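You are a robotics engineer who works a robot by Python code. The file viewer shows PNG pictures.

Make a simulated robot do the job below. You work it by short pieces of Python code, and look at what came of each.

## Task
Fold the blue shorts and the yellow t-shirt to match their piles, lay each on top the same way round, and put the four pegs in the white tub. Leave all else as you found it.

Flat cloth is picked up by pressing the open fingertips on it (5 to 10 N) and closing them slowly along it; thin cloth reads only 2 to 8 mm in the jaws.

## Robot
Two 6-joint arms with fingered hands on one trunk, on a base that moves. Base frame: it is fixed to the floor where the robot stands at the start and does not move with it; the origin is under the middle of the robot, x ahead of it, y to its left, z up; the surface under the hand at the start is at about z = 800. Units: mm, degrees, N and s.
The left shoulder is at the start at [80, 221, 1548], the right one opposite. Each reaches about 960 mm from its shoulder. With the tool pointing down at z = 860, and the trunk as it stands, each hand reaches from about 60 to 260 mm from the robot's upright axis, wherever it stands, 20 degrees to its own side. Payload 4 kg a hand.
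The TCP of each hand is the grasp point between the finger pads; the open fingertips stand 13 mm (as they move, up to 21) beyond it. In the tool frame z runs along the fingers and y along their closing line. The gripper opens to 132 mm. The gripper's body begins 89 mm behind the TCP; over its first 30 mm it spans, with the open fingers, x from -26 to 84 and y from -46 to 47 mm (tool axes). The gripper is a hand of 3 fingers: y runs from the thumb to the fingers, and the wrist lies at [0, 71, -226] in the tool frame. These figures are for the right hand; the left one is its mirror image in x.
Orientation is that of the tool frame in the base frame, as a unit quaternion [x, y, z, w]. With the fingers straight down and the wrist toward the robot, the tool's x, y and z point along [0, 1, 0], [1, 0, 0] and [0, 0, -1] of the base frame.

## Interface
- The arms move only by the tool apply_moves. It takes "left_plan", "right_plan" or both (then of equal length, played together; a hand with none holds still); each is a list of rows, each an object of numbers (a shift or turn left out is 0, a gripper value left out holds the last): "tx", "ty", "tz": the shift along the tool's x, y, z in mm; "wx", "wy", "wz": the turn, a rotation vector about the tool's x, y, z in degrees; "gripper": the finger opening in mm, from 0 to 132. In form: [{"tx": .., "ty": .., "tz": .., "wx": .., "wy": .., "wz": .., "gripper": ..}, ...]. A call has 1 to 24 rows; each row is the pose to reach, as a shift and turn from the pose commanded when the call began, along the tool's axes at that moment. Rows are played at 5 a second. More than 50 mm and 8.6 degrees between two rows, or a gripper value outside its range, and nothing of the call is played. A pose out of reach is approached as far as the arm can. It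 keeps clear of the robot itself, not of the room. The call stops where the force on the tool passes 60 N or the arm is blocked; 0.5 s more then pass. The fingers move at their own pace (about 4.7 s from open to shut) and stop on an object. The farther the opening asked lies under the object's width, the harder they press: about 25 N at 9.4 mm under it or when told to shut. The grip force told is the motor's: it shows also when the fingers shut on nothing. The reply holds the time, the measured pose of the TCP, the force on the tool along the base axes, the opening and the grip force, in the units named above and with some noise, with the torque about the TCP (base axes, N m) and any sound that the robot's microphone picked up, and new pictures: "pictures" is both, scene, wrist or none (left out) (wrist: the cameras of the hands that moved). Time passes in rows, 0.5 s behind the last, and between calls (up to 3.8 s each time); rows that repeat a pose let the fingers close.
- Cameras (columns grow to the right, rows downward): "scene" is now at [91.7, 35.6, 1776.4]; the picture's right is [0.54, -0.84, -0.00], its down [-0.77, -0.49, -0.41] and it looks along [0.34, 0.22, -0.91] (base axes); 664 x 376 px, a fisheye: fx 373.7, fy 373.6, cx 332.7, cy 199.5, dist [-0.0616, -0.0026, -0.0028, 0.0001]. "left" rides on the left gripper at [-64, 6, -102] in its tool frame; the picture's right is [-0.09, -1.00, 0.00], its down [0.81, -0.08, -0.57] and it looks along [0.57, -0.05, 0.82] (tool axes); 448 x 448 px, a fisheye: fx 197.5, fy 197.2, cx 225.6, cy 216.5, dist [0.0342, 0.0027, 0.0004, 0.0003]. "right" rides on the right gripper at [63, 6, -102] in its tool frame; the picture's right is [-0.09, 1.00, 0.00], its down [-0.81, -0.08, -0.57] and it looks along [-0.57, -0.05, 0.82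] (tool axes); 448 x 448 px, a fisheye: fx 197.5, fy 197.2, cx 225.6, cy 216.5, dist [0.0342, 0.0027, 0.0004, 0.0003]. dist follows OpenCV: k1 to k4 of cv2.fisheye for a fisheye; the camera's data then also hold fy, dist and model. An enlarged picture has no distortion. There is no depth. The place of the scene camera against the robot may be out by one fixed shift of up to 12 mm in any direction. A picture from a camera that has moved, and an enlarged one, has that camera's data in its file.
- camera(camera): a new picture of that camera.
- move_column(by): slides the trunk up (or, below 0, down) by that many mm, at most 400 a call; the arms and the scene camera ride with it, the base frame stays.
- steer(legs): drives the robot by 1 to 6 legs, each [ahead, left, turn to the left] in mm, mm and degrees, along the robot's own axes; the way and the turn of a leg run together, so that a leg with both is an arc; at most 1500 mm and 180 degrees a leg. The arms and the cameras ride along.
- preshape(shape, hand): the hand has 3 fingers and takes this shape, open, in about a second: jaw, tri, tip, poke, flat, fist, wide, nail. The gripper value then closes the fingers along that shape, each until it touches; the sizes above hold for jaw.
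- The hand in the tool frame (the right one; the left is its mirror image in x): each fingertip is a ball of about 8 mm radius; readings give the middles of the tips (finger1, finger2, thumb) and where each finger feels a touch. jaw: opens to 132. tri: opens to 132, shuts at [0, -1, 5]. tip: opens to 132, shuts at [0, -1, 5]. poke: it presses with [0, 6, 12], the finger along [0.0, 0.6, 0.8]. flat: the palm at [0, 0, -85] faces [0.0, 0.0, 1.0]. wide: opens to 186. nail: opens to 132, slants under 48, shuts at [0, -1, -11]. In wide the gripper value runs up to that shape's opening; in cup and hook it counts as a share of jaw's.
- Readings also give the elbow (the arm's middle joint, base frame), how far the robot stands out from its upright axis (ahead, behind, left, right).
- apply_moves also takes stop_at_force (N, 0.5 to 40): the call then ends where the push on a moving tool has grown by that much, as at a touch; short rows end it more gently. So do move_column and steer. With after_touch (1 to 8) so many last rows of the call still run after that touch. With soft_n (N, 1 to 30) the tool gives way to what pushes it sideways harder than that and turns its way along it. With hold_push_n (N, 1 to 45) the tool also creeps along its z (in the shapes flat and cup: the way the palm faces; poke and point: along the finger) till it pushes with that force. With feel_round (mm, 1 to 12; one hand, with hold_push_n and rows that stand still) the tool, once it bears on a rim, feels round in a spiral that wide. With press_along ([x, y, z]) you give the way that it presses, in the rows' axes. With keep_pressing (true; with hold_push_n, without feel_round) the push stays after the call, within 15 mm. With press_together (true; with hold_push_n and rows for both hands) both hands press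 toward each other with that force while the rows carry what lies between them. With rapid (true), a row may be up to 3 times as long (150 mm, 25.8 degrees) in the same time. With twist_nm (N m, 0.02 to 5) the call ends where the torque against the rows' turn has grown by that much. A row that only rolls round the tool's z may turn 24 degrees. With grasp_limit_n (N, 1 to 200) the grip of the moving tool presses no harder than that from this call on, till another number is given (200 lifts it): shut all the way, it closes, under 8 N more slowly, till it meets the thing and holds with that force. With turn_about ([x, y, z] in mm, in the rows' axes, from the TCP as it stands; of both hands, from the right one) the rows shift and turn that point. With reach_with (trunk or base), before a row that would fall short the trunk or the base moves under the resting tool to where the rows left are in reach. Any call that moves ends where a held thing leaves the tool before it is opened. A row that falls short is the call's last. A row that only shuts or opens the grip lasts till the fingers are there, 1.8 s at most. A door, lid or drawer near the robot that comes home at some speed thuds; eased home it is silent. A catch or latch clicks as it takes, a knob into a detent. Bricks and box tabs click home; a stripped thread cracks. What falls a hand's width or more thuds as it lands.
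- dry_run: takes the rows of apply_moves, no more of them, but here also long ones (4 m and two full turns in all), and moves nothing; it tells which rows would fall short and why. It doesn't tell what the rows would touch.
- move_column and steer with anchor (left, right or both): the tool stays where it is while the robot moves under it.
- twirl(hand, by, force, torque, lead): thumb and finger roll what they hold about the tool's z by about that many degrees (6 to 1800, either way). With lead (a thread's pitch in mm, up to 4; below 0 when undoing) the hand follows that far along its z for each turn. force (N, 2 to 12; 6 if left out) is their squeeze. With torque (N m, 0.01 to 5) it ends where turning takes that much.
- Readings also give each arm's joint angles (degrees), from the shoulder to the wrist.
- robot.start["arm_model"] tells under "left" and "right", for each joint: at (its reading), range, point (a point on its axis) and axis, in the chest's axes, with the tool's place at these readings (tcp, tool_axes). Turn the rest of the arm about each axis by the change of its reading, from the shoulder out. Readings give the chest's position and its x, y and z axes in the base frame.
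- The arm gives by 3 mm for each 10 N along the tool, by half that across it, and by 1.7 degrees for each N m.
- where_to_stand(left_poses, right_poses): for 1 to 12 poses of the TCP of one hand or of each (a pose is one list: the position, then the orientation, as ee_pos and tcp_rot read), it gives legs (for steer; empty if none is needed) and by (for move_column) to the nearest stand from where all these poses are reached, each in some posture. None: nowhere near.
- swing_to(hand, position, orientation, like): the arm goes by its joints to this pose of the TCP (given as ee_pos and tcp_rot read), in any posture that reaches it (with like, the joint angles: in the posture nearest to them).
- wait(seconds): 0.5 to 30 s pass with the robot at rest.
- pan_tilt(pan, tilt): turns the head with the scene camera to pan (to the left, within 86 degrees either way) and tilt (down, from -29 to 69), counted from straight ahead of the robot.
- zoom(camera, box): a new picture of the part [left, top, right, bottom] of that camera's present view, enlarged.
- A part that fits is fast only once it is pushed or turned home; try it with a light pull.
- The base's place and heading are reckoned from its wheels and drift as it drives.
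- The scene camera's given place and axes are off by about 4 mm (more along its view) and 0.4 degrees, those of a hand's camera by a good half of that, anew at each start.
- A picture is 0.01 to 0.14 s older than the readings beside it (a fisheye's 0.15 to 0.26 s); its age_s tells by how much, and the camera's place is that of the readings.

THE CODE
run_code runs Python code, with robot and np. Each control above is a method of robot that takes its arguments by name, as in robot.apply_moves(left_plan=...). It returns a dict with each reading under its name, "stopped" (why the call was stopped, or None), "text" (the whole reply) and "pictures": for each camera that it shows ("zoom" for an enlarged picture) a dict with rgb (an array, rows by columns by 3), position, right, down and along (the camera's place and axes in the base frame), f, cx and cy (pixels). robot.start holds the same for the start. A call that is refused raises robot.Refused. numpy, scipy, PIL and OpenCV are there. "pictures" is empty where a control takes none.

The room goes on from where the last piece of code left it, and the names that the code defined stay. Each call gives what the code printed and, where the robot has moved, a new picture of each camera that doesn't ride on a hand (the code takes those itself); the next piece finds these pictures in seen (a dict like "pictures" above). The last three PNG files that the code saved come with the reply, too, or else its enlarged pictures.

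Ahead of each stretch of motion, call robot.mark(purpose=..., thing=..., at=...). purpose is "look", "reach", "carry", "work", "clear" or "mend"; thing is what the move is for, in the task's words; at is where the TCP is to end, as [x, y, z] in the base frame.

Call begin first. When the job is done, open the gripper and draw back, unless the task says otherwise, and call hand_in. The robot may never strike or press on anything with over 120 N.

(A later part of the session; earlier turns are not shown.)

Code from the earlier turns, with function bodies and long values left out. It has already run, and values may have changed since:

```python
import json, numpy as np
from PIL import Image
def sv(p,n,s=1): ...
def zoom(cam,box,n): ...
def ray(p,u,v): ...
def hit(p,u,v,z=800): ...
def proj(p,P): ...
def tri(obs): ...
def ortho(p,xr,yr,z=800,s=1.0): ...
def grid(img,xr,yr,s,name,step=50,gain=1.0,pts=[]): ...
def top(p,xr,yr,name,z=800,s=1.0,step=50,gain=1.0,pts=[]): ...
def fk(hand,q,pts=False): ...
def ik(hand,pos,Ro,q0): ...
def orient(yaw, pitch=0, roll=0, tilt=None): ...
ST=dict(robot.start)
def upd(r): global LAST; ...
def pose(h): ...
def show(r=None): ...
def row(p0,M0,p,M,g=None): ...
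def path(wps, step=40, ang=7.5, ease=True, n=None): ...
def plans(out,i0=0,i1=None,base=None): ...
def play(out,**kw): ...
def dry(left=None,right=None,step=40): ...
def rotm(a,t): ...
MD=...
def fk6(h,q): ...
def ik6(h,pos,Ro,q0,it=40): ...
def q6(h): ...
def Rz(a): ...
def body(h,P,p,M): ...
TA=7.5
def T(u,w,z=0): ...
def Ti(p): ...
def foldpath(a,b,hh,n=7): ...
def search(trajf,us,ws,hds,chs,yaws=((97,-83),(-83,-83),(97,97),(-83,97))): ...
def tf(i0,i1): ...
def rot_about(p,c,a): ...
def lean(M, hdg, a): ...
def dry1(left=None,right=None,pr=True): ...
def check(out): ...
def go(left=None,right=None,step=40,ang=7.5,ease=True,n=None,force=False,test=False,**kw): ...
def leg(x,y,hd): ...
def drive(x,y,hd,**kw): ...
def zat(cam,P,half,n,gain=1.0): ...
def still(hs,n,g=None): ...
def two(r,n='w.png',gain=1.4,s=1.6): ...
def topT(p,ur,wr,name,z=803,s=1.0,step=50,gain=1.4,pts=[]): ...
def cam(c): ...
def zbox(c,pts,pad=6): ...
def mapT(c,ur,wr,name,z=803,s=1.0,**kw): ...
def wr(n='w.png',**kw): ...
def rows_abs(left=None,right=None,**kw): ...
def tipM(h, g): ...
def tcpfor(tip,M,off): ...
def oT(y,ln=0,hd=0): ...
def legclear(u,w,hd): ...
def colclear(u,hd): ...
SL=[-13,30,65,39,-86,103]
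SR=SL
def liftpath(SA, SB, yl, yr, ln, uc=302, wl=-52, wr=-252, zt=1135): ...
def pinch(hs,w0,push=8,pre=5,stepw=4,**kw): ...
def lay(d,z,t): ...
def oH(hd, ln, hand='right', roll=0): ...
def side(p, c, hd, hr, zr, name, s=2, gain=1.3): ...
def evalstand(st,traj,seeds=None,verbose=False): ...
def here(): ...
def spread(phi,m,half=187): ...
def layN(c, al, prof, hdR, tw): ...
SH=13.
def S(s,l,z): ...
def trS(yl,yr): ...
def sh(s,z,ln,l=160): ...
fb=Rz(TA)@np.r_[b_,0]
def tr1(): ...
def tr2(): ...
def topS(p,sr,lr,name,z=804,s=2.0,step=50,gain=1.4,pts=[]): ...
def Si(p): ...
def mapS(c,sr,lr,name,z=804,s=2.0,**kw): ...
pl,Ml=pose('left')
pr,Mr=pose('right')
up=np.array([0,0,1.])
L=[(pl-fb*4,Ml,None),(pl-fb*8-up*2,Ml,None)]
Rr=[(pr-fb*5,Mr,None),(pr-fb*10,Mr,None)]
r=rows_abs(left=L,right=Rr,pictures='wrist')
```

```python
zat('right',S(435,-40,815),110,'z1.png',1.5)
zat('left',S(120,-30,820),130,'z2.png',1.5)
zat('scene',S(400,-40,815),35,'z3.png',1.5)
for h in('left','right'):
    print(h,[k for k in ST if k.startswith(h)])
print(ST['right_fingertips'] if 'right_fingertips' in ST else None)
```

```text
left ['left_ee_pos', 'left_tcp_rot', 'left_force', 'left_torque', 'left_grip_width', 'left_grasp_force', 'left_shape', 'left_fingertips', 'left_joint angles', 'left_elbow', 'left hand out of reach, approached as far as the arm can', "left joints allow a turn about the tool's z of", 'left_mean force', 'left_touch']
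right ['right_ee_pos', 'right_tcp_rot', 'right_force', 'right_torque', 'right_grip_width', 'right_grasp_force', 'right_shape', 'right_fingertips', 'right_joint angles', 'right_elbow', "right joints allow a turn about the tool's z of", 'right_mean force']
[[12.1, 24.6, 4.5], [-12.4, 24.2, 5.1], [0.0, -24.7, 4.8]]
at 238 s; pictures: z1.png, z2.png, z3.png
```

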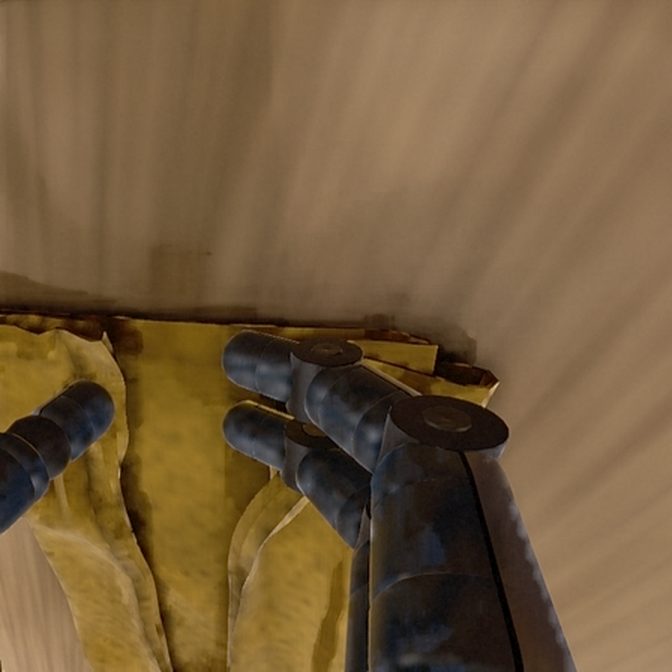

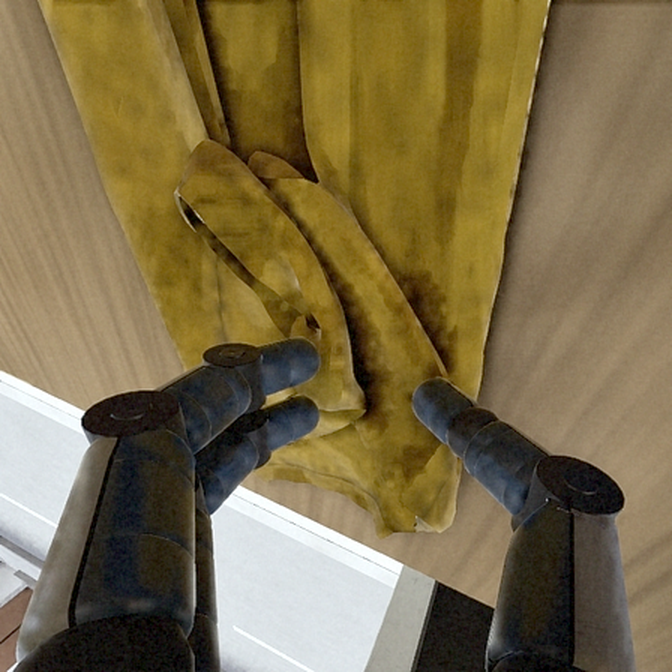

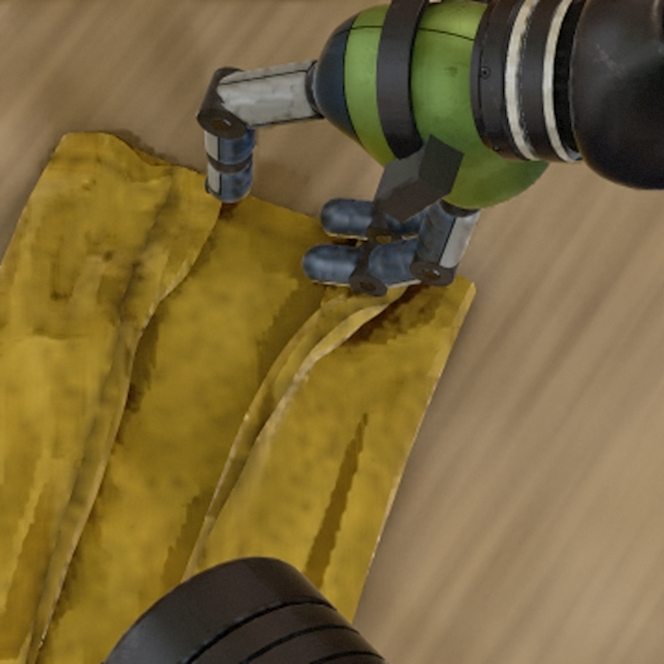

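```python
pl,Ml=pose('left');pr,Mr=pose('right')
robot.mark(purpose='clear',thing='yellow t-shirt',at=S(90,90,980).tolist())
L=[(pl+up*14+fb*4,Ml,34),(pl+up*50+fb*25,Ml,34),(S(90,95,985),oT(110,5,SH),36)]
Rr=[(pr+fb*22+up*6,Mr,32),(pr+fb*30+up*45,Mr,32),(S(330,-70,985),oT(-75,10,SH),36)]
r=go(left=L,right=Rr,step=35,pictures='wrist');show();two(r)
mapS('scene',(-60,520),(-220,220),'a.png',z=812,s=1.6)
```

```text
left [403.7 189.1 985.8] yaw 117 z [ 0.08  0.03 -1.  ] F [0.0, -0.1, 0.6] w 36.0 g 0.2 q [-16, -20, 0, 132, 42, -102, 102]
right [685.1 117.8 984.8] yaw -68 z [ 0.16  0.07 -0.98] F [0.0, 0.6, 1.5] w 36.0 g 0.1 q [-1, -6, 0, 120, 34, -89, 114]
t 240.1 base [227.9, -79.1, 42.3] chest 1481.5 stopped: None
   left joints allow a turn about the tool's z of [20.0, -60.0]
   right joints allow a turn about the tool's z of [50.0, -40.0]
at 240 s; pictures: scene, w.png, a.png
```

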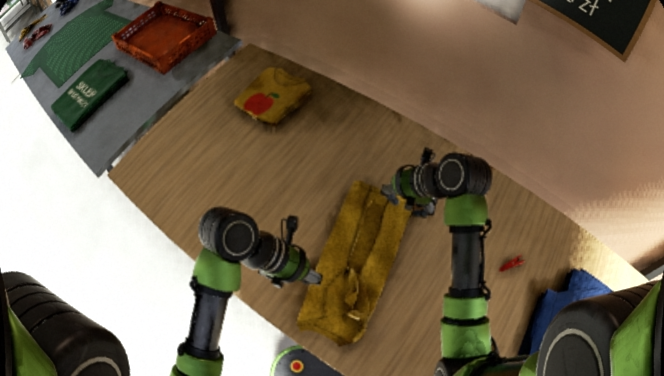

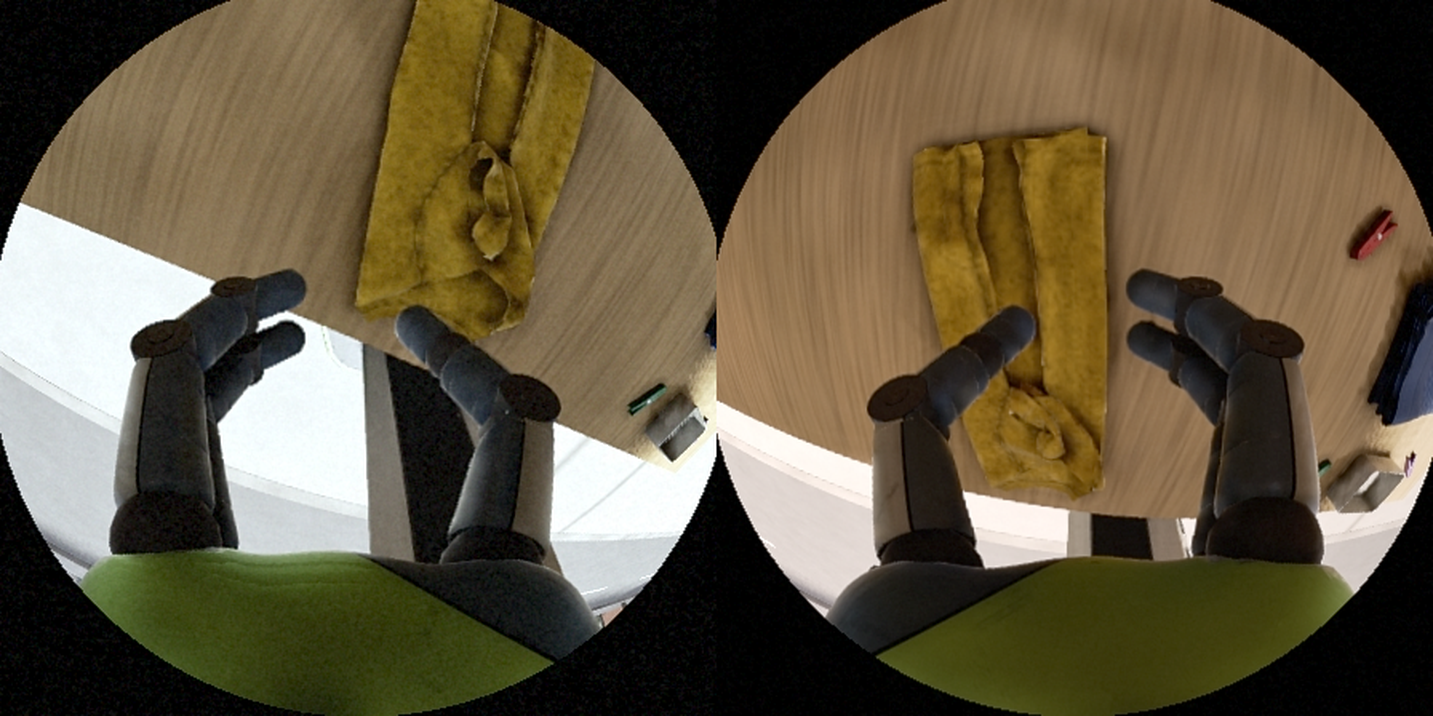

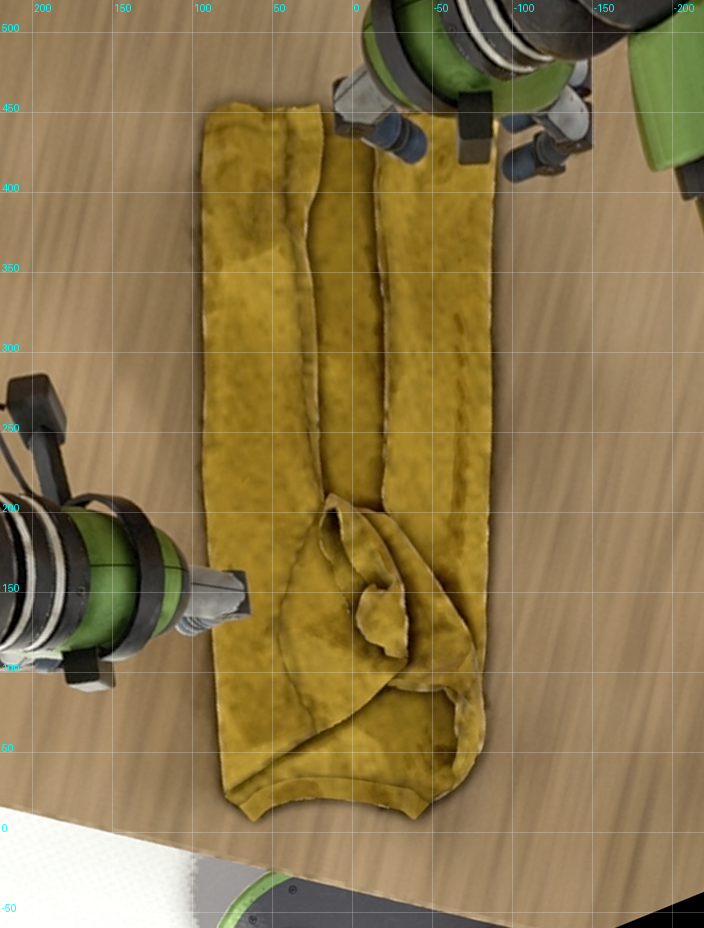

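```python
zs=zat('scene',S(100,0,815),45,'z1.png',1.5)
zl=zat('left',S(100,-10,815),75,'z2.png',1.5)
mapS('scene',(-30,240),(-120,120),'a.png',z=812,s=3.2,step=20);
```

```text
at 240 s; pictures: z1.png, z2.png, a.png
```

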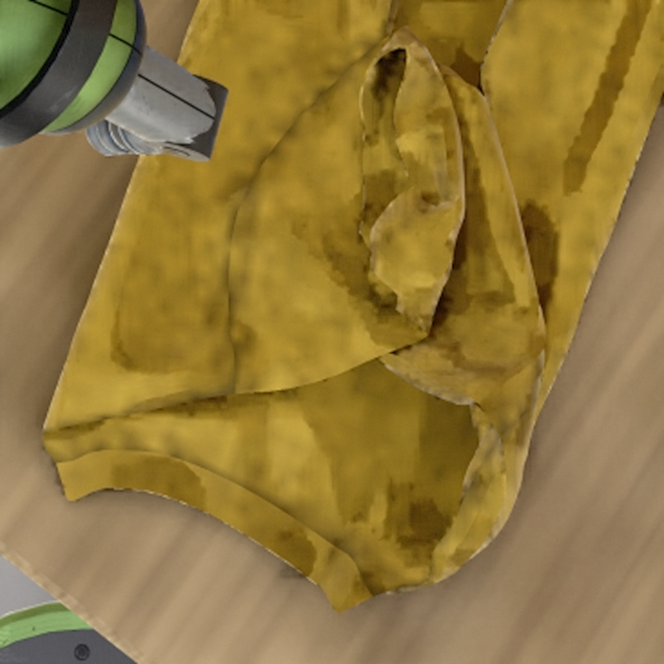

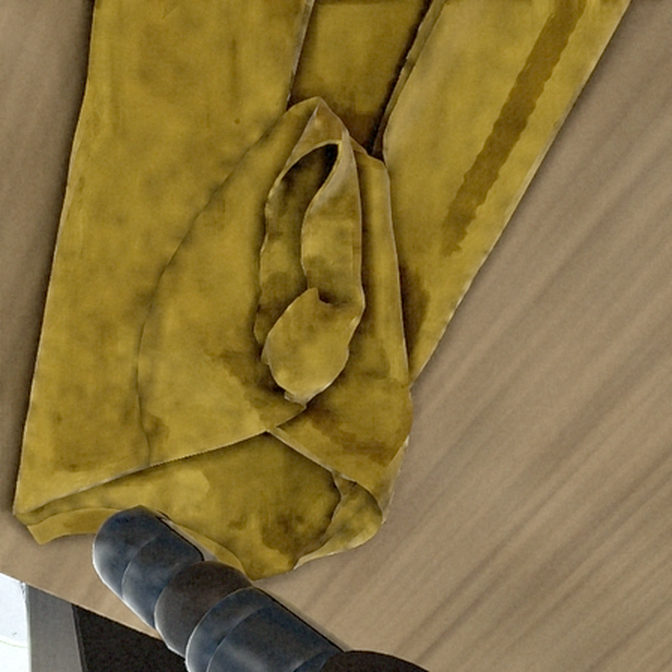

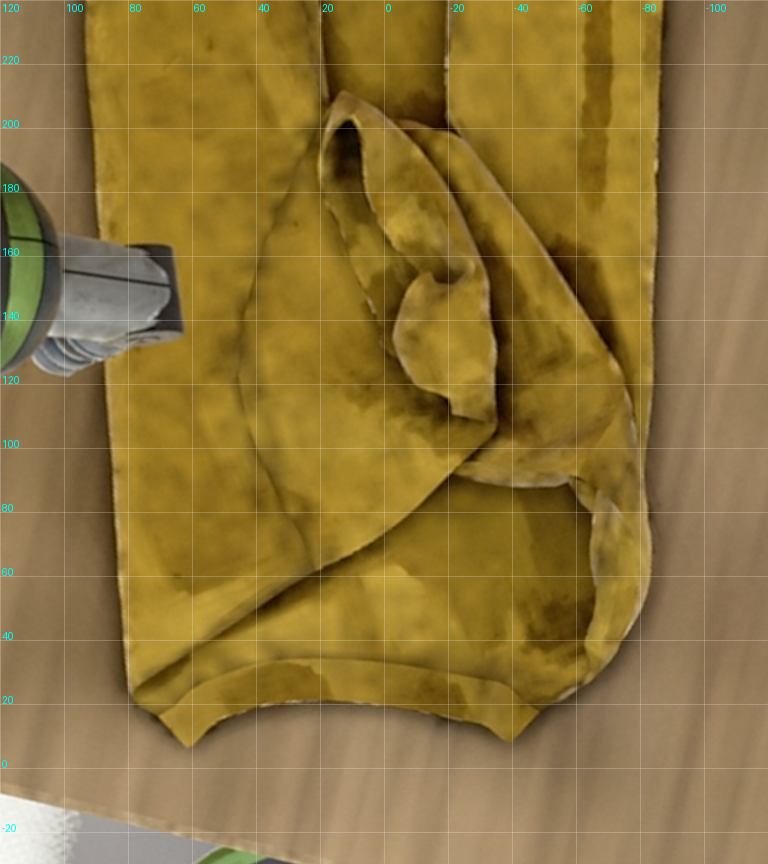

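```python
print(MD['left']['lo'],MD['left']['hi'],MD['right']['lo'],MD['right']['hi'],SL,SR)
def oS(yaw,ls=0,ll=0):
    # yaw in shirt frame; fingers lean ls deg toward +s and ll deg toward +l
    return oT(yaw+SH,np.hypot(ls,ll),SH+np.degrees(np.arctan2(ll,ls)))
def foldtraj(th0,th1,H=130,ls0=8,ls1=-20,li=(6,26,18),n=8):
    tr={'left':[],'right':[]}
    for t in np.linspace(0,1,n+1):
        for h,sg,s0,l0 in(('left',1,32,64),('right',-1,42,-58)):
            s=s0+(452-2*s0)*t;z=818+H*np.sin(np.pi*t)**.8+22*t
            yaw=sg*(-th0+(th0+th1)*t);ll=-sg*np.interp(t,[0,.3,.7,1],[li[0],li[1],li[1],li[2]])
            tr[h].append((S(s,l0,z),oS(yaw,ls0+(ls1-ls0)*t,ll)))
    return tr
for th0,th1 in((45,45),(60,60),(75,75)):
  for d in(200,250,300,350):
    for ch in(1430,1480,1530,1580):
        p=S(-d,0,0);print(th0,d,ch,evalstand((p[0],p[1],SH+TA,ch),foldtraj(th0,th1),seeds={'left':SL,'right':SR}),end=' | ')
    print()
```

```text
[-105.  -64.    4. -162. -113. -170.] [105. 122. 145. 162. 113. 170.] [-105.  -64.    4. -162. -113. -170.] [105. 122. 145. 162. 113. 170.] [-13, 30, 65, 39, -86, 103] [-13, 30, 65, 39, -86, 103]
45 200 1430 (83.5, -38, 103, 0) | 45 200 1480 (24.4, -39, 100, 0) | 45 200 1530 (33.2, -39, 82, 0) | 45 200 1580 (37.1, -39, 68, 0) | 
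45 250 1430 (89.1, -38, 84, 0) | 45 250 1480 (28.9, -39, 82, 0) | 45 250 1530 (40.4, -39, 69, 0) | 45 250 1580 (39.3, -39, 61, 0) | 
45 300 1430 (87.9, -39, 69, 0) | 45 300 1480 (27.7, -39, 67, 0) | 45 300 1530 (40.6, -39, 59, 0) | 45 300 1580 (32.5, -39, 57, 0) | 
45 350 1430 (81.1, -40, 57, 0) | 45 350 1480 (21.5, -39, 56, 0) | 45 350 1530 (33.2, -39, 53, 0) | 45 350 1580 (15.3, -39, 50, 0) | 
60 200 1430 (78.5, -61, 106, 0) | 60 200 1480 (20.7, -61, 103, 0) | 60 200 1530 (25.3, -61, 84, 0) | 60 200 1580 (30.6, -61, 68, 0) | 
60 250 1430 (74.3, -62, 87, 0) | 60 250 1480 (17.1, -61, 85, 0) | 60 250 1530 (29.1, -61, 70, 0) | 60 250 1580 (32.3, -61, 61, 0) | 
60 300 1430 (66.0, -62, 71, 0) | 60 300 1480 (9.9, -61, 69, 0) | 60 300 1530 (26.5, -61, 59, 0) | 60 300 1580 (25.2, -61, 57, 0) | 
60 350 1430 (54.5, -62, 57, 0) | 60 350 1480 (78.0, -61, 56, 0) | 60 350 1530 (18.0, -61, 53, 0) | 60 350 1580 (8.3, -61, 49, 0) | 
75 200 1430 (60.4, -75, 110, 0) | 75 200 1480 (6.1, -75, 107, 0) | 75 200 1530 (11.0, -75, 87, 0) | 75 200 1580 (21.1, -75, 69, 0) | 
75 250 1430 (46.7, -76, 91, 0) | 75 250 1480 (69.1, -75, 72, 0) | 75 250 1530 (11.3, -75, 72, 0) | 75 250 1580 (22.2, -75, 61, 0) | 
75 300 1430 (32.4, -75, 74, 0) | 75 300 1480 (63.6, -75, 60, 0) | 75 300 1530 (6.3, -75, 60, 0) | 75 300 1580 (15.0, -75, 58, 0) | 
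75 350 1430 (17.3, -75, 60, 0) | 75 350 1480 (53.1, -75, 55, 0) | 75 350 1530 (60.5, -75, 55, 0) | 75 350 1580 (25.6, -75, 49, 0) |
at 240 s; pictures: none, as the robot has not moved
```

```python
res=[]
for th0,a0 in((30,18),(45,18),(45,24)):
 for th1,ls1,a1 in((50,-10,25),(60,-10,28),(60,-20,28),(70,-15,30)):
  for d in(200,280,360):
    for ch in(1480,1530,1580):
        p=S(-d,0,0);e=evalstand((p[0],p[1],SH+TA,ch),foldtraj(th0,th1,H=125,ls0=0,ls1=ls1,li=(a0,30,a1),n=6),seeds={'left':[-13,30,90,39,-86,0],'right':[-13,30,90,39,-86,0]})
        if e[0]<3:res.append((e[3],e[1],e[2],th0,a0,th1,ls1,a1,d,ch))
for x in sorted(res,reverse=True)[:40]:print(x)
```

```text
at 240 s; pictures: none, as the robot has not moved
```

```python
sd={'left':[-13,30,90,39,-86,0],'right':[-13,30,90,39,-86,0]}
p=S(-280,0,0)
print(evalstand((p[0],p[1],SH+TA,1580),foldtraj(45,60,H=125,ls0=0,ls1=-10,li=(18,30,28),n=6),seeds=sd,verbose=True))
print(evalstand((p[0],p[1],SH+TA,1580),foldtraj(45,60,H=125,ls0=15,ls1=0,li=(18,30,28),n=6),seeds=sd,verbose=True))
```

```text
0 left [-25.  -5.  74.   1. -99. -24.] 0.0 elbow [  81.  218. -376.]
0 right [-26.  -3.  72.   1. -99. -24.] 0.0 elbow [  92. -214. -376.]
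1 left [ -14.    1.   78.   12. -113.  -20.] 10.8 elbow [ 122.  209. -373.]
1 right [ -15.    3.   77.   13. -113.  -19.] 8.7 elbow [ 130. -207. -372.]
2 left [  -7.   12.   70.   25. -113.   -8.] 62.8 elbow [ 189.  206. -358.]
2 right [  -8.   13.   69.   26. -113.   -8.] 58.7 elbow [ 194. -205. -357.]
3 left [  -4.   25.   51.   35. -113.    6.] 51.2 elbow [ 269.  207. -322.]
3 right [  -5.   25.   51.   35. -113.    7.] 47.9 elbow [ 269. -205. -322.]
4 left [  -2.   37.   29.   42. -112.   16.] 22.1 elbow [ 384.  210. -214.]
4 right [  -3.   49.    4.   40. -103.    8.] 23.4 elbow [ 335. -209. -271.]
5 left [  -1.   37.   29.   50. -105.   33.] 81.1 elbow [ 383.  215. -215.]
5 right [ -2.  49.   4.  48. -97.  24.] 81.0 elbow [ 330. -214. -276.]
6 left [ -1.  35.  29.  56. -91.  47.] 150.4 elbow [ 376.  216. -225.]
6 right [ -1.  47.   4.  56. -84.  37.] 148.6 elbow [ 320. -215. -285.]
(150.4, 41, 61, -8)
0 left [-31. -13.  83.  -2. -86. -14.] 0.0 elbow [  33.  246. -373.]
0 right [-31. -12.  82.  -2. -87. -14.] 0.0 elbow [  43. -241. -375.]
1 left [ -16.   -8.   90.   11. -103.  -16.] 0.0 elbow [  65.  224. -376.]
1 right [ -17.   -6.   88.   11. -103.  -16.] 0.0 elbow [  72. -222. -377.]
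2 left [  -8.    3.   83.   24. -113.   -8.] 0.0 elbow [ 132.  213. -372.]
2 right [  -8.    4.   82.   24. -112.   -7.] 0.0 elbow [ 137. -212. -371.]
3 left [  -4.   15.   68.   34. -113.    6.] 12.6 elbow [ 209.  211. -351.]
3 right [  -5.   15.   68.   35. -113.    7.] 9.3 elbow [ 210. -210. -351.]
4 left [  -2.   32.   38.   42. -106.   14.] 0.1 elbow [ 304.  213. -298.]
4 right [  -3.   31.   40.   43. -106.   15.] 0.1 elbow [ 299. -211. -302.]
5 left [ -1.  47.   6.  49. -91.  18.] 57.3 elbow [ 321.  217. -285.]
5 right [ -1.  48.   4.  49. -90.  17.] 52.2 elbow [ 325. -215. -281.]
6 left [ -1.  45.   6.  58. -80.  31.] 132.1 elbow [ 311.  216. -293.]
6 right [ -1.  46.   4.  58. -79.  30.] 124.8 elbow [ 315. -215. -290.]
(132.1, 37, 65, -8)
at 240 s; pictures: none, as the robot has not moved
```

```python
def foldtraj(th0,th1,H=125,ls=(10,30,0),li=(18,30,28),n=8,P0=((32,64),(42,-58)),tot=452):
    tr={'left':[],'right':[]}
    for t in np.linspace(0,1,n+1):
        for h,sg,(s0,l0) in(('left',1,P0[0]),('right',-1,P0[1])):
            s=s0+(tot-2*s0)*t;z=818+H*np.sin(np.pi*t)**.8+22*t
            yaw=sg*(-th0+(th0+th1)*t);ll=-sg*np.interp(t,[0,.3,.7,1],[li[0],li[1],li[1],li[2]])
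            tr[h].append((S(s,l0,z),oS(yaw,np.interp(t,[0,.3,.6,1],[ls[0],ls[1],ls[1],ls[2]]),ll)))
    return tr
res=[]
for th0,a0,l0 in((45,18,0),(45,18,8),(60,18,8),(60,22,0),(75,22,8)):
 for th1,ls1,a1 in((75,0,28),(90,0,28),(75,-10,28)):
  for d in(160,200,240,280):
    for ch in(1420,1460,1500):
        p=S(-d,0,0);e=evalstand((p[0],p[1],SH+TA,ch),foldtraj(th0,th1,ls=(l0,28,ls1),li=(a0,28,a1),n=6),seeds=sd)
        if e[0]<3:res.append((e[3],e[1],e[2],th0,a0,l0,th1,ls1,a1,d,ch))
for x in sorted(res,reverse=True)[:40]:print(x)
```

```text
(8, 35, 56, 45, 18, 8, 90, 0, 28, 160, 1500)
(6, 47, 58, 60, 22, 0, 90, 0, 28, 160, 1500)
(6, 36, 58, 60, 18, 8, 90, 0, 28, 160, 1500)
(6, 36, 58, 45, 18, 8, 75, 0, 28, 160, 1500)
(5, 48, 61, 75, 22, 8, 90, 0, 28, 160, 1500)
(5, 47, 61, 60, 22, 0, 75, 0, 28, 160, 1500)
(5, 36, 61, 60, 18, 8, 75, 0, 28, 160, 1500)
(4, 37, 58, 45, 18, 0, 75, 0, 28, 160, 1500)
(4, 36, 56, 45, 18, 0, 90, 0, 28, 160, 1500)
(3, 50, 64, 75, 22, 8, 75, 0, 28, 160, 1500)
(3, 35, 57, 45, 18, 8, 90, 0, 28, 160, 1460)
(1, 47, 60, 60, 22, 0, 90, 0, 28, 160, 1460)
(1, 36, 60, 60, 18, 8, 90, 0, 28, 160, 1460)
(1, 36, 60, 45, 18, 8, 75, 0, 28, 160, 1460)
(1, 36, 60, 45, 18, 8, 75, -10, 28, 160, 1460)
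(0, 36, 64, 60, 18, 8, 90, 0, 28, 200, 1460)
(0, 36, 61, 45, 18, 8, 75, 0, 28, 200, 1460)
(0, 35, 59, 45, 18, 8, 90, 0, 28, 200, 1460)
at 240 s; pictures: none, as the robot has not moved
```

```python
res=[]
for th0,a0,l0 in((35,16,0),(35,18,-4),(35,14,0),(45,18,-5)):
 for th1,ls1,a1 in((55,0,30),(65,0,30),(65,-10,30),(55,-8,35)):
  for d in(130,150,170):
    for ch in(1490,1515,1540):
        p=S(-d,0,0);e=evalstand((p[0],p[1],SH+TA,ch),foldtraj(th0,th1,ls=(l0,28,ls1),li=(a0,28,a1),n=6,P0=((36,68),(44,-62))),seeds=sd)
        if e[0]<3:res.append((e[3],e[1],e[2],th0,a0,l0,th1,ls1,a1,d,ch))
for x in sorted(res,reverse=True)[:40]:print(x)
for d in(130,150,170):
    q=Ti(S(-d,0,0));print(d,q.round(),colclear(q[0],SH),legclear(q[0],q[1],SH))
```

```text
(6, 27, 50, 35, 16, 0, 65, 0, 30, 130, 1515)
(5, 19, 50, 35, 14, 0, 65, 0, 30, 130, 1515)
(4, 27, 52, 35, 16, 0, 55, 0, 30, 130, 1515)
(4, 19, 52, 35, 14, 0, 55, 0, 30, 130, 1515)
(3, 48, 54, 45, 18, -5, 55, 0, 30, 130, 1515)
(3, 47, 52, 45, 18, -5, 65, 0, 30, 130, 1515)
(3, 37, 52, 35, 18, -4, 55, 0, 30, 130, 1515)
(3, 37, 50, 35, 18, -4, 65, 0, 30, 130, 1515)
(2, 28, 52, 35, 16, 0, 55, 0, 30, 130, 1490)
(2, 28, 50, 35, 16, 0, 65, 0, 30, 130, 1490)
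(1, 28, 56, 35, 16, 0, 55, 0, 30, 150, 1490)
(1, 28, 54, 35, 16, 0, 65, 0, 30, 150, 1490)
(1, 20, 52, 35, 14, 0, 55, 0, 30, 130, 1490)
(1, 20, 50, 35, 14, 0, 65, 0, 30, 130, 1490)
130 [-83. -18.   0.] 119 589
150 [-102.  -23.    0.] 138 589
170 [-122.  -27.    0.] 158 589
at 240 s; pictures: none, as the robot has not moved
```

```python
robot.mark(purpose='reach',thing='yellow t-shirt',at=S(36,68,818).tolist())
p=S(-135,0,0);r=drive(p[0],p[1],SH+TA)
r=upd(robot.move_column(by=1512-ST['chest position'][2]));show()
ML0=oS(-35,0,-17);MR0=oS(35,0,17)
print(Si(pose('left')[0]),Si(pose('right')[0]))
wl=[(S(70,130,950),oS(20,18,-22),30),(S(30,82,872),ML0,30)];wr_=[(S(120,-130,950),oS(-25,18,22),30),(S(38,-78,872),MR0,30)]
go(left=wl,right=wr_,test=True)
out=path({'left':wl,'right':wr_});x,y,hd=ST['robot x, y, heading']
print(evalstand((x,y,hd,ST['chest position'][2]),out))
```

```text
leg [ 50.3  86.6 -21.8]
left [ 483.7  206.6 1016.2] yaw 96 z [ 0.09  0.   -1.  ] F [-0.1, -0.2, 0.2] w 36.0 g 0.0 q [-16, -20, 0, 132, 41, -102, 102]
right [ 721.    38.3 1014.9] yaw -89 z [ 0.18 -0.   -0.98] F [0.5, -0.2, 0.1] w 36.0 g 0.1 q [-1, -6, 0, 120, 34, -89, 114]
t 243.3 base [223.7, 19.8, 21.2] chest 1511.9 stopped: None
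[171.84548335  84.0949462 ] [ 335.17789159 -156.65119482]
21 rows right hand would fall short: row 12, 13, 14, 15, 16, 17 (row 12: joint 5 at its end (1 is at the shoulder); short by 15.0 mm and 7.0 degrees; another posture of the arm reaches the last pose; with reach_with the robot looks for a place from which the rows are in reach)
(8.6, 171, 7, 0)
at 243 s; pictures: scene
```

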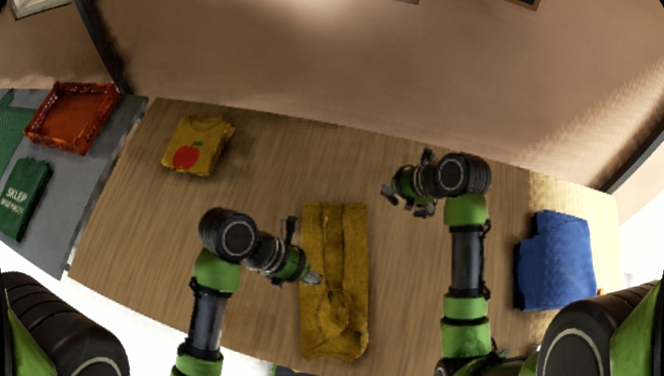

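```python
mapS('scene',(-30,240),(-120,120),'a.png',z=812,s=3.2,step=20)
wl=[(S(110,110,940),oS(35,24,-15),30),(S(55,90,890),oS(-10,14,-18),30),(S(30,80,865),ML0,30)]
wr_=[(S(170,-120,940),oS(-40,28,15),30),(S(70,-88,890),oS(10,16,18),30),(S(38,-76,865),MR0,30)]
go(left=wl,right=wr_,test=True)
out=path({'left':wl,'right':wr_})
print(evalstand((x,y,hd,ST['chest position'][2]),{h:out[h][::2] for h in out},verbose=True))
```

```text
21 rows every row is in reach
0 left [ -16.  -21.  132.   42. -102.   98.] 0.4 elbow [ -22.  248. -363.]
0 right [ -1.  -8. 120.  35. -89. 109.] 0.0 elbow [  63. -221. -376.]
1 left [ -15.  -26.  132.   41. -101.   85.] 0.0 elbow [ -50.  253. -354.]
1 right [ -0. -15. 123.  39. -90.  93.] 0.1 elbow [  17. -222. -372.]
2 left [-13. -30. 132.  40. -99.  71.] 0.0 elbow [ -76.  256. -343.]
2 right [  0. -21. 124.  41. -92.  76.] 0.1 elbow [ -23. -221. -364.]
3 left [-11. -34. 130.  39. -98.  57.] 0.0 elbow [-100.  255. -332.]
3 right [  1. -26. 125.  41. -95.  58.] 0.1 elbow [ -57. -219. -353.]
4 left [ -8. -37. 129.  38. -97.  41.] 0.0 elbow [-120.  248. -321.]
4 right [  2. -31. 124.  40. -97.  41.] 0.1 elbow [ -84. -216. -342.]
5 left [ -7. -38. 127.  34. -99.  28.] 0.0 elbow [-127.  244. -318.]
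5 right [ -1. -34. 124.  36. -99.  27.] 0.0 elbow [-101. -223. -334.]
6 left [ -13.  -38.  125.   29. -102.   21.] 0.0 elbow [-120.  264. -320.]
6 right [  -8.  -35.  123.   30. -100.   20.] 0.1 elbow [-108. -247. -329.]
7 left [ -22.  -37.  123.   24. -102.   18.] 0.0 elbow [-107.  293. -322.]
7 right [ -18.  -36.  122.   24. -101.   17.] 0.1 elbow [-106. -281. -326.]
8 left [ -30.  -36.  120.   20. -104.   14.] 0.0 elbow [ -86.  315. -327.]
8 right [ -29.  -35.  120.   19. -102.   14.] 0.1 elbow [ -88. -311. -328.]
9 left [ -35.  -32.  116.   17. -110.    6.] 0.0 elbow [ -61.  315. -338.]
9 right [ -34.  -32.  116.   17. -109.    6.] 0.0 elbow [ -61. -312. -339.]
10 left [ -38.  -29.  113.   14. -113.   -0.] 6.2 elbow [ -41.  313. -346.]
10 right [ -37.  -29.  113.   14. -113.    0.] 7.8 elbow [ -41. -309. -348.]
(7.8, 54, 29, 0)
at 243 s; pictures: scene, a.png
```

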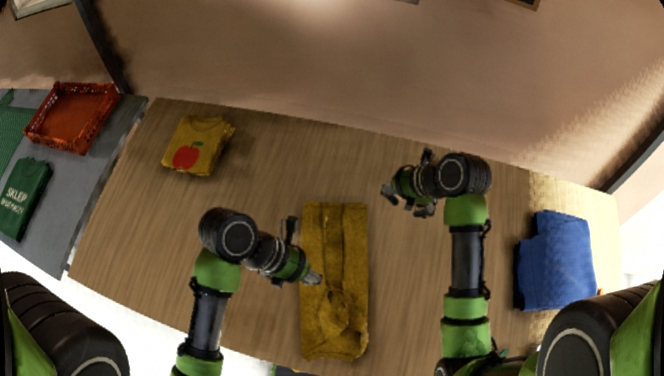

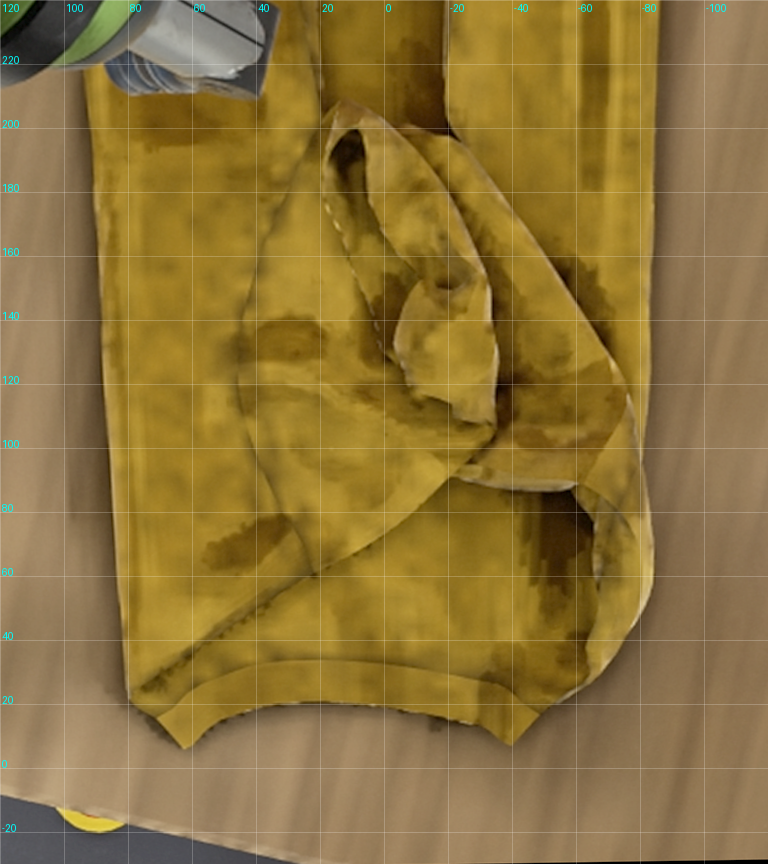

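```python
wl[-1]=(S(30,76,862),oS(-33,5,-17),30);wr_[-1]=(S(38,-74,862),oS(33,5,17),30)
r=go(left=wl,right=wr_,pictures='wrist');show();two(r)
mapS('left',(-30,160),(-20,140),'a.png',z=808,s=4,step=20);mapS('right',(-30,160),(-140,20),'b.png',z=808,s=4,step=20);
def tips(h):
    p,M=pose(h);return [np.r_[Si(p+M@np.array(t)),(p+M@np.array(t))[2]].round(1) for t in ST[h+'_fingertips']]
print(tips('left'),tips('right'))
```

```text
left [353.8 148.5 862.7] yaw -11 z [ 0.19 -0.24 -0.95] F [0.6, 0.5, 0.6] w 31.0 g 0.1 q [-44, -31, 0, 114, 15, -108, 8]
right [413.4  11.2 862.3] yaw 52 z [-0.02  0.3  -0.95] F [1.0, 0.8, 0.2] w 29.7 g 0.0 q [-40, -31, 0, 114, 14, -108, 5]
t 248.8 base [223.7, 19.8, 21.3] chest 1511.9 stopped: None
   left joints allow a turn about the tool's z of [180.0, -150.0]
   right joints allow a turn about the tool's z of [160.0, -180.0]
[array([ 42.6,  52.7, 866.7]), array([ 55.9,  71.7, 861.2]), array([ 10.1,  86.6, 852.9])] [array([ 50.6, -50.9, 865.5]), array([ 63.7, -70.9, 860.5]), array([ 18.6, -85.4, 851.7])]
at 249 s; pictures: scene, w.png, a.png, b.png
```

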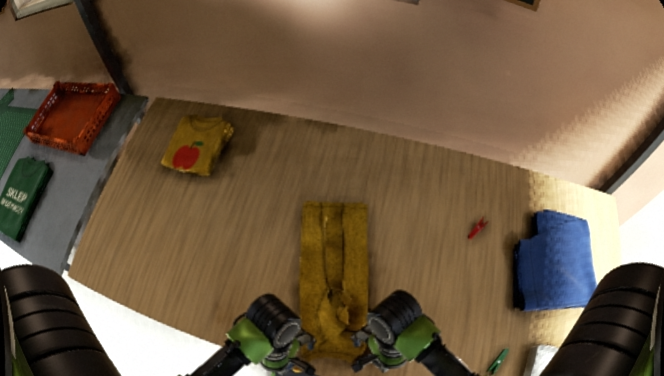

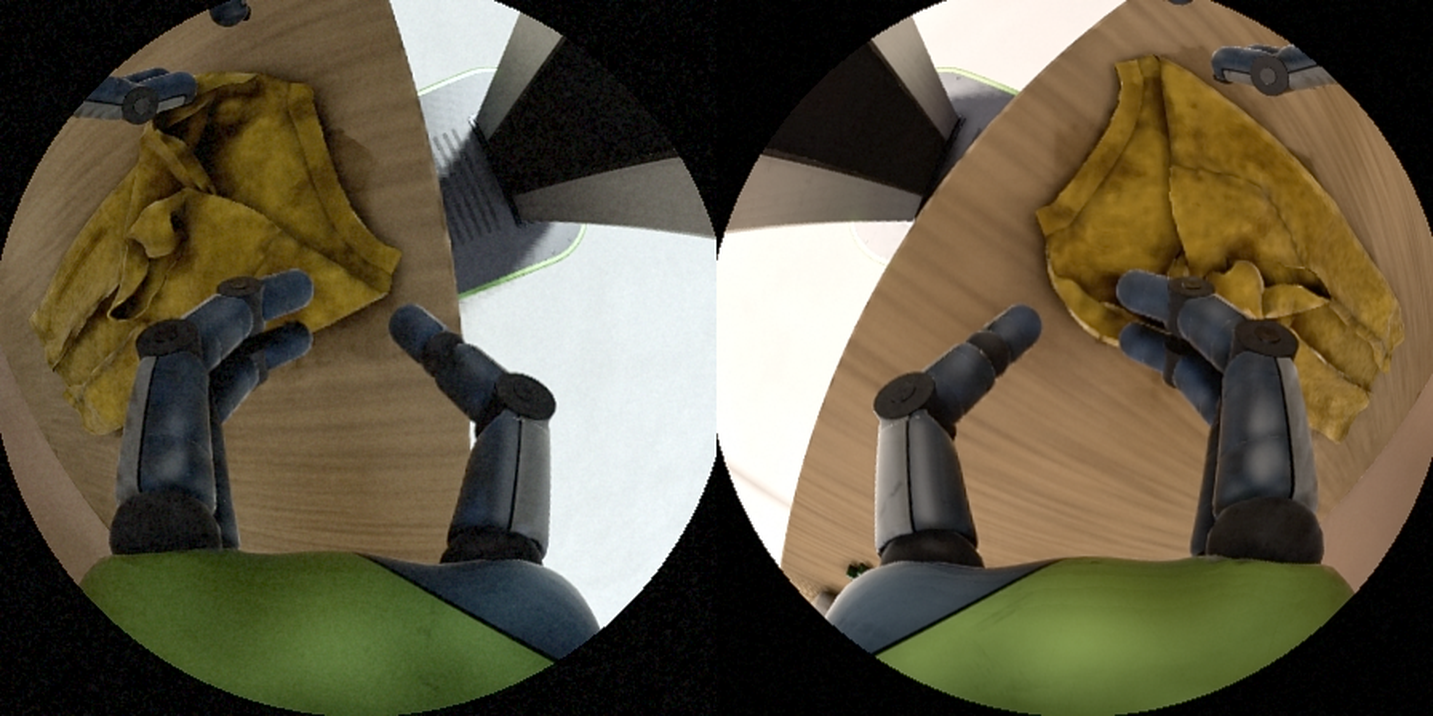

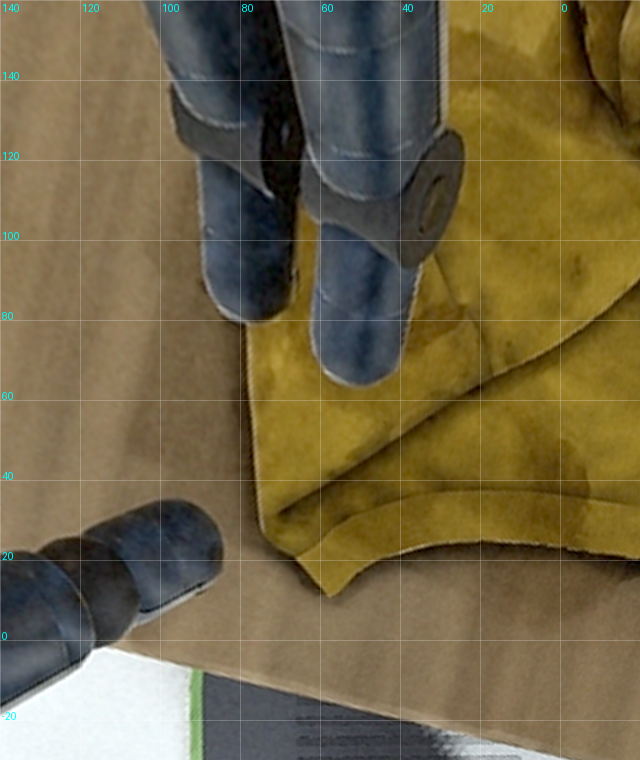

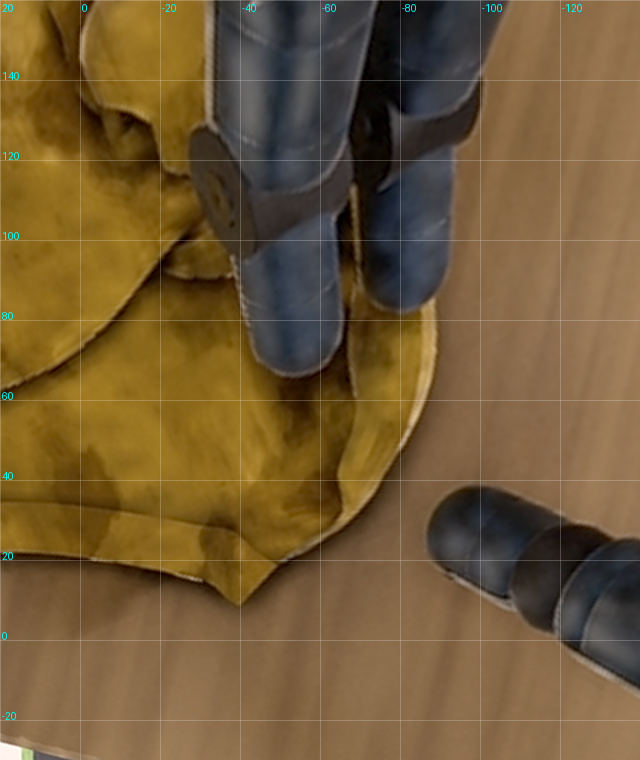

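```python
ML0=oS(-35,0,-16);MR0=oS(35,0,16)
r=go(left=[(S(35,68,835),oS(-35,2,-16),30),(S(35,68,818.5),ML0,30)],right=[(S(43,-68,835),oS(35,2,16),30),(S(43,-68,818),MR0,30)],step=14,pictures='wrist');show();two(r)
print(tips('left'),tips('right'));print(r['text'][-900:])
```

```text
left [360.7 143.6 818.8] yaw -13 z [ 0.09 -0.26 -0.96] F [0.0, 0.9, 2.9] w 31.4 g 0.0 q [-41, -25, 0, 103, 14, -108, 2]
right [416.1  19.  819. ] yaw 55 z [-0.1   0.26 -0.96] F [-0.2, -0.5, 4.7] w 30.0 g 0.0 q [-38, -25, 0, 103, 14, -108, 0]
t 250.3 base [223.7, 19.8, 21.2] chest 1512.0 stopped: None
   left_touch [None, None, [5.0, -26.5, 14.3]]
   right_touch [None, None, [-5.4, -25.2, 13.8]]
   left joints allow a turn about the tool's z of [170.0, -160.0]
   right joints allow a turn about the tool's z of [160.0, -170.0]
[array([ 46.6,  45.1, 821.4]), array([ 60.2,  63.6, 815. ]), array([ 14.7,  80.6, 810.9])] [array([ 55. , -43.9, 820.8]), array([ 68.6, -63.4, 815. ]), array([ 23.7, -78.8, 811.7])]
, 0.0, 102.7, 14.5, -107.8, 1.6]
left_elbow: [101.0, 299.0, 1156.0]
right_ee_pos: [416.1, 19.0, 819.0]
right_tcp_rot: [0.293, 0.946, 0.11, -0.088]
right_force: [-0.2, -0.5, 4.7]
right_torque: [-0.17, 0.08, 0.05]
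right_grip_width: 30.0
right_grasp_force: 0.0
right_shape: jaw
right_fingertips: [[12.3, 23.5, 4.9], [-12.1, 23.0, 5.0], [0.8, -22.8, 4.1]]
right_touch: [-, -, [-5.4, -25.2, 13.8]]
right_joint angles: [-38.2, -25.2, 0.0, 102.9, 13.5, -108.2, -0.2]
right_elbow: [314.0, -263.0, 1157.1]
left joints allow a turn about the tool's z of: [170.0, -160.0]
right joints allow a turn about the tool's z of: [160.0, -170.0]
trunk travel left (down, up): [-765.0, 75.0]
robot x, y, heading: [223.7, 19.8, 21.2]
stands out: [300.0, 290.0, 380.0, 370.0]
chest position: [222.6, 21.4, 1512.0]
chest axes: [[0.932, 0.3624, 0.0001], [-0.3624, 0.932, 0.0], [-0.0001, 0.0, 1.0]]
head pan, tilt: [0.1, 61.9]
at 250 s; pictures: scene, w.png
```

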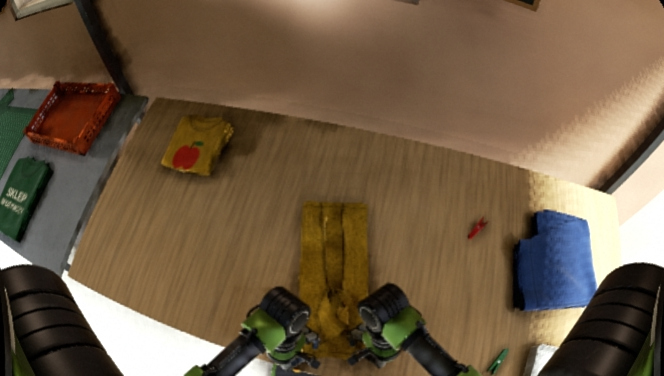

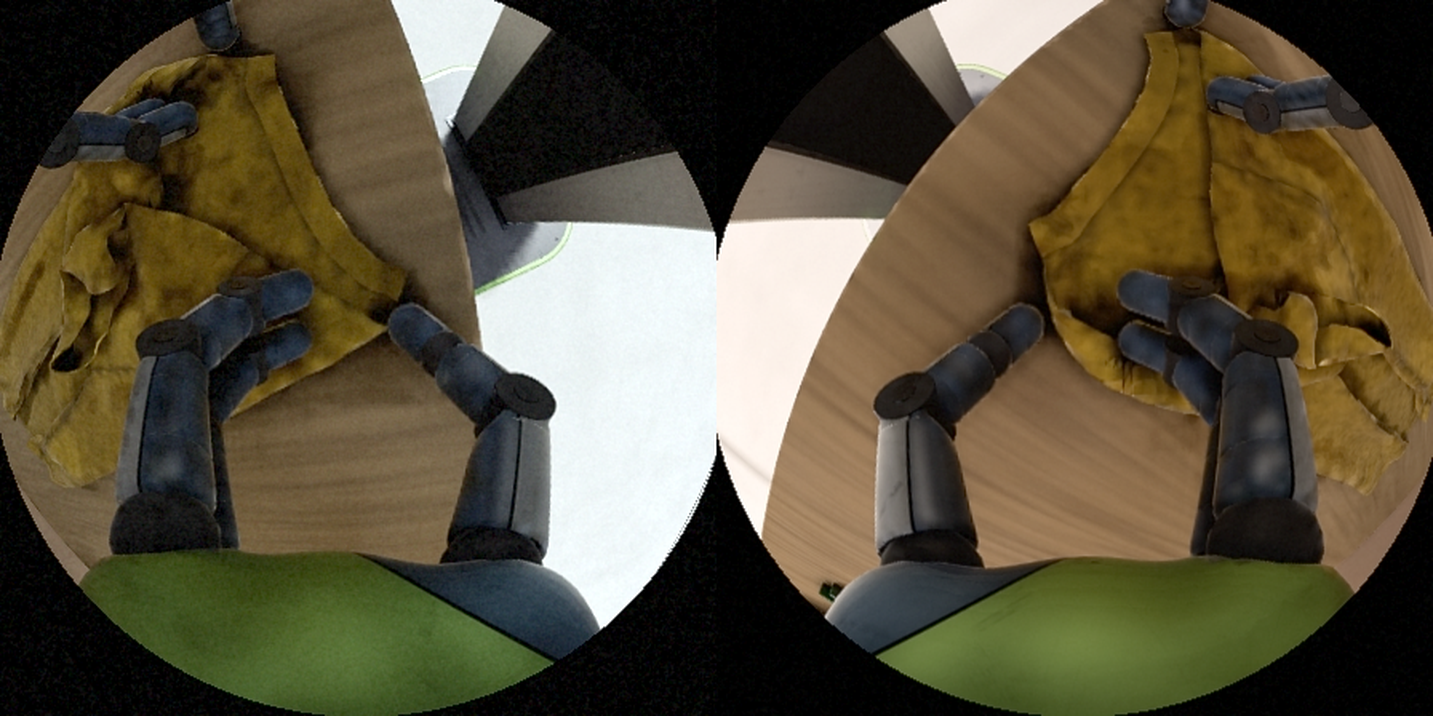

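```python
ML1=oS(-35,-3,-15);MR1=oS(35,-3,15)
L=[];Rr=[]
for g in(30,26,22,18,14,10,5,0,0,0):
    k=min(30-g,22)/2*.8;dz=-1.5-min(30-g,22)*.04
    L.append((S(35+k*.82,68-k*.57,818.3+dz),ML1,g));Rr.append((S(43+k*.82,-68+k*.57,818+dz),MR1,g))
r=rows_abs(left=L,right=Rr,pictures='wrist');show();two(r)
```

```text
left [370.8 141.  816.1] yaw -14 z [ 0.04 -0.26 -0.96] F [0.9, 0.4, 4.2] w 5.0 g 24.9 q [-40, -22, 0, 100, 15, -111, 1]
right [421.7  26.8 815.4] yaw 54 z [-0.13  0.23 -0.96] F [0.5, 0.0, 3.3] w 9.2 g 25.0 q [-37, -22, 0, 100, 14, -111, 0]
t 254.1 base [223.7, 19.8, 21.3] chest 1511.9 stopped: None
   left_mean force [0.85, 0.55, 3.54]
   right_mean force [-0.06, -0.19, 3.24]
   left joints allow a turn about the tool's z of [170.0, -160.0]
   right joints allow a turn about the tool's z of [160.0, -160.0]
at 254 s; pictures: scene, w.png
```

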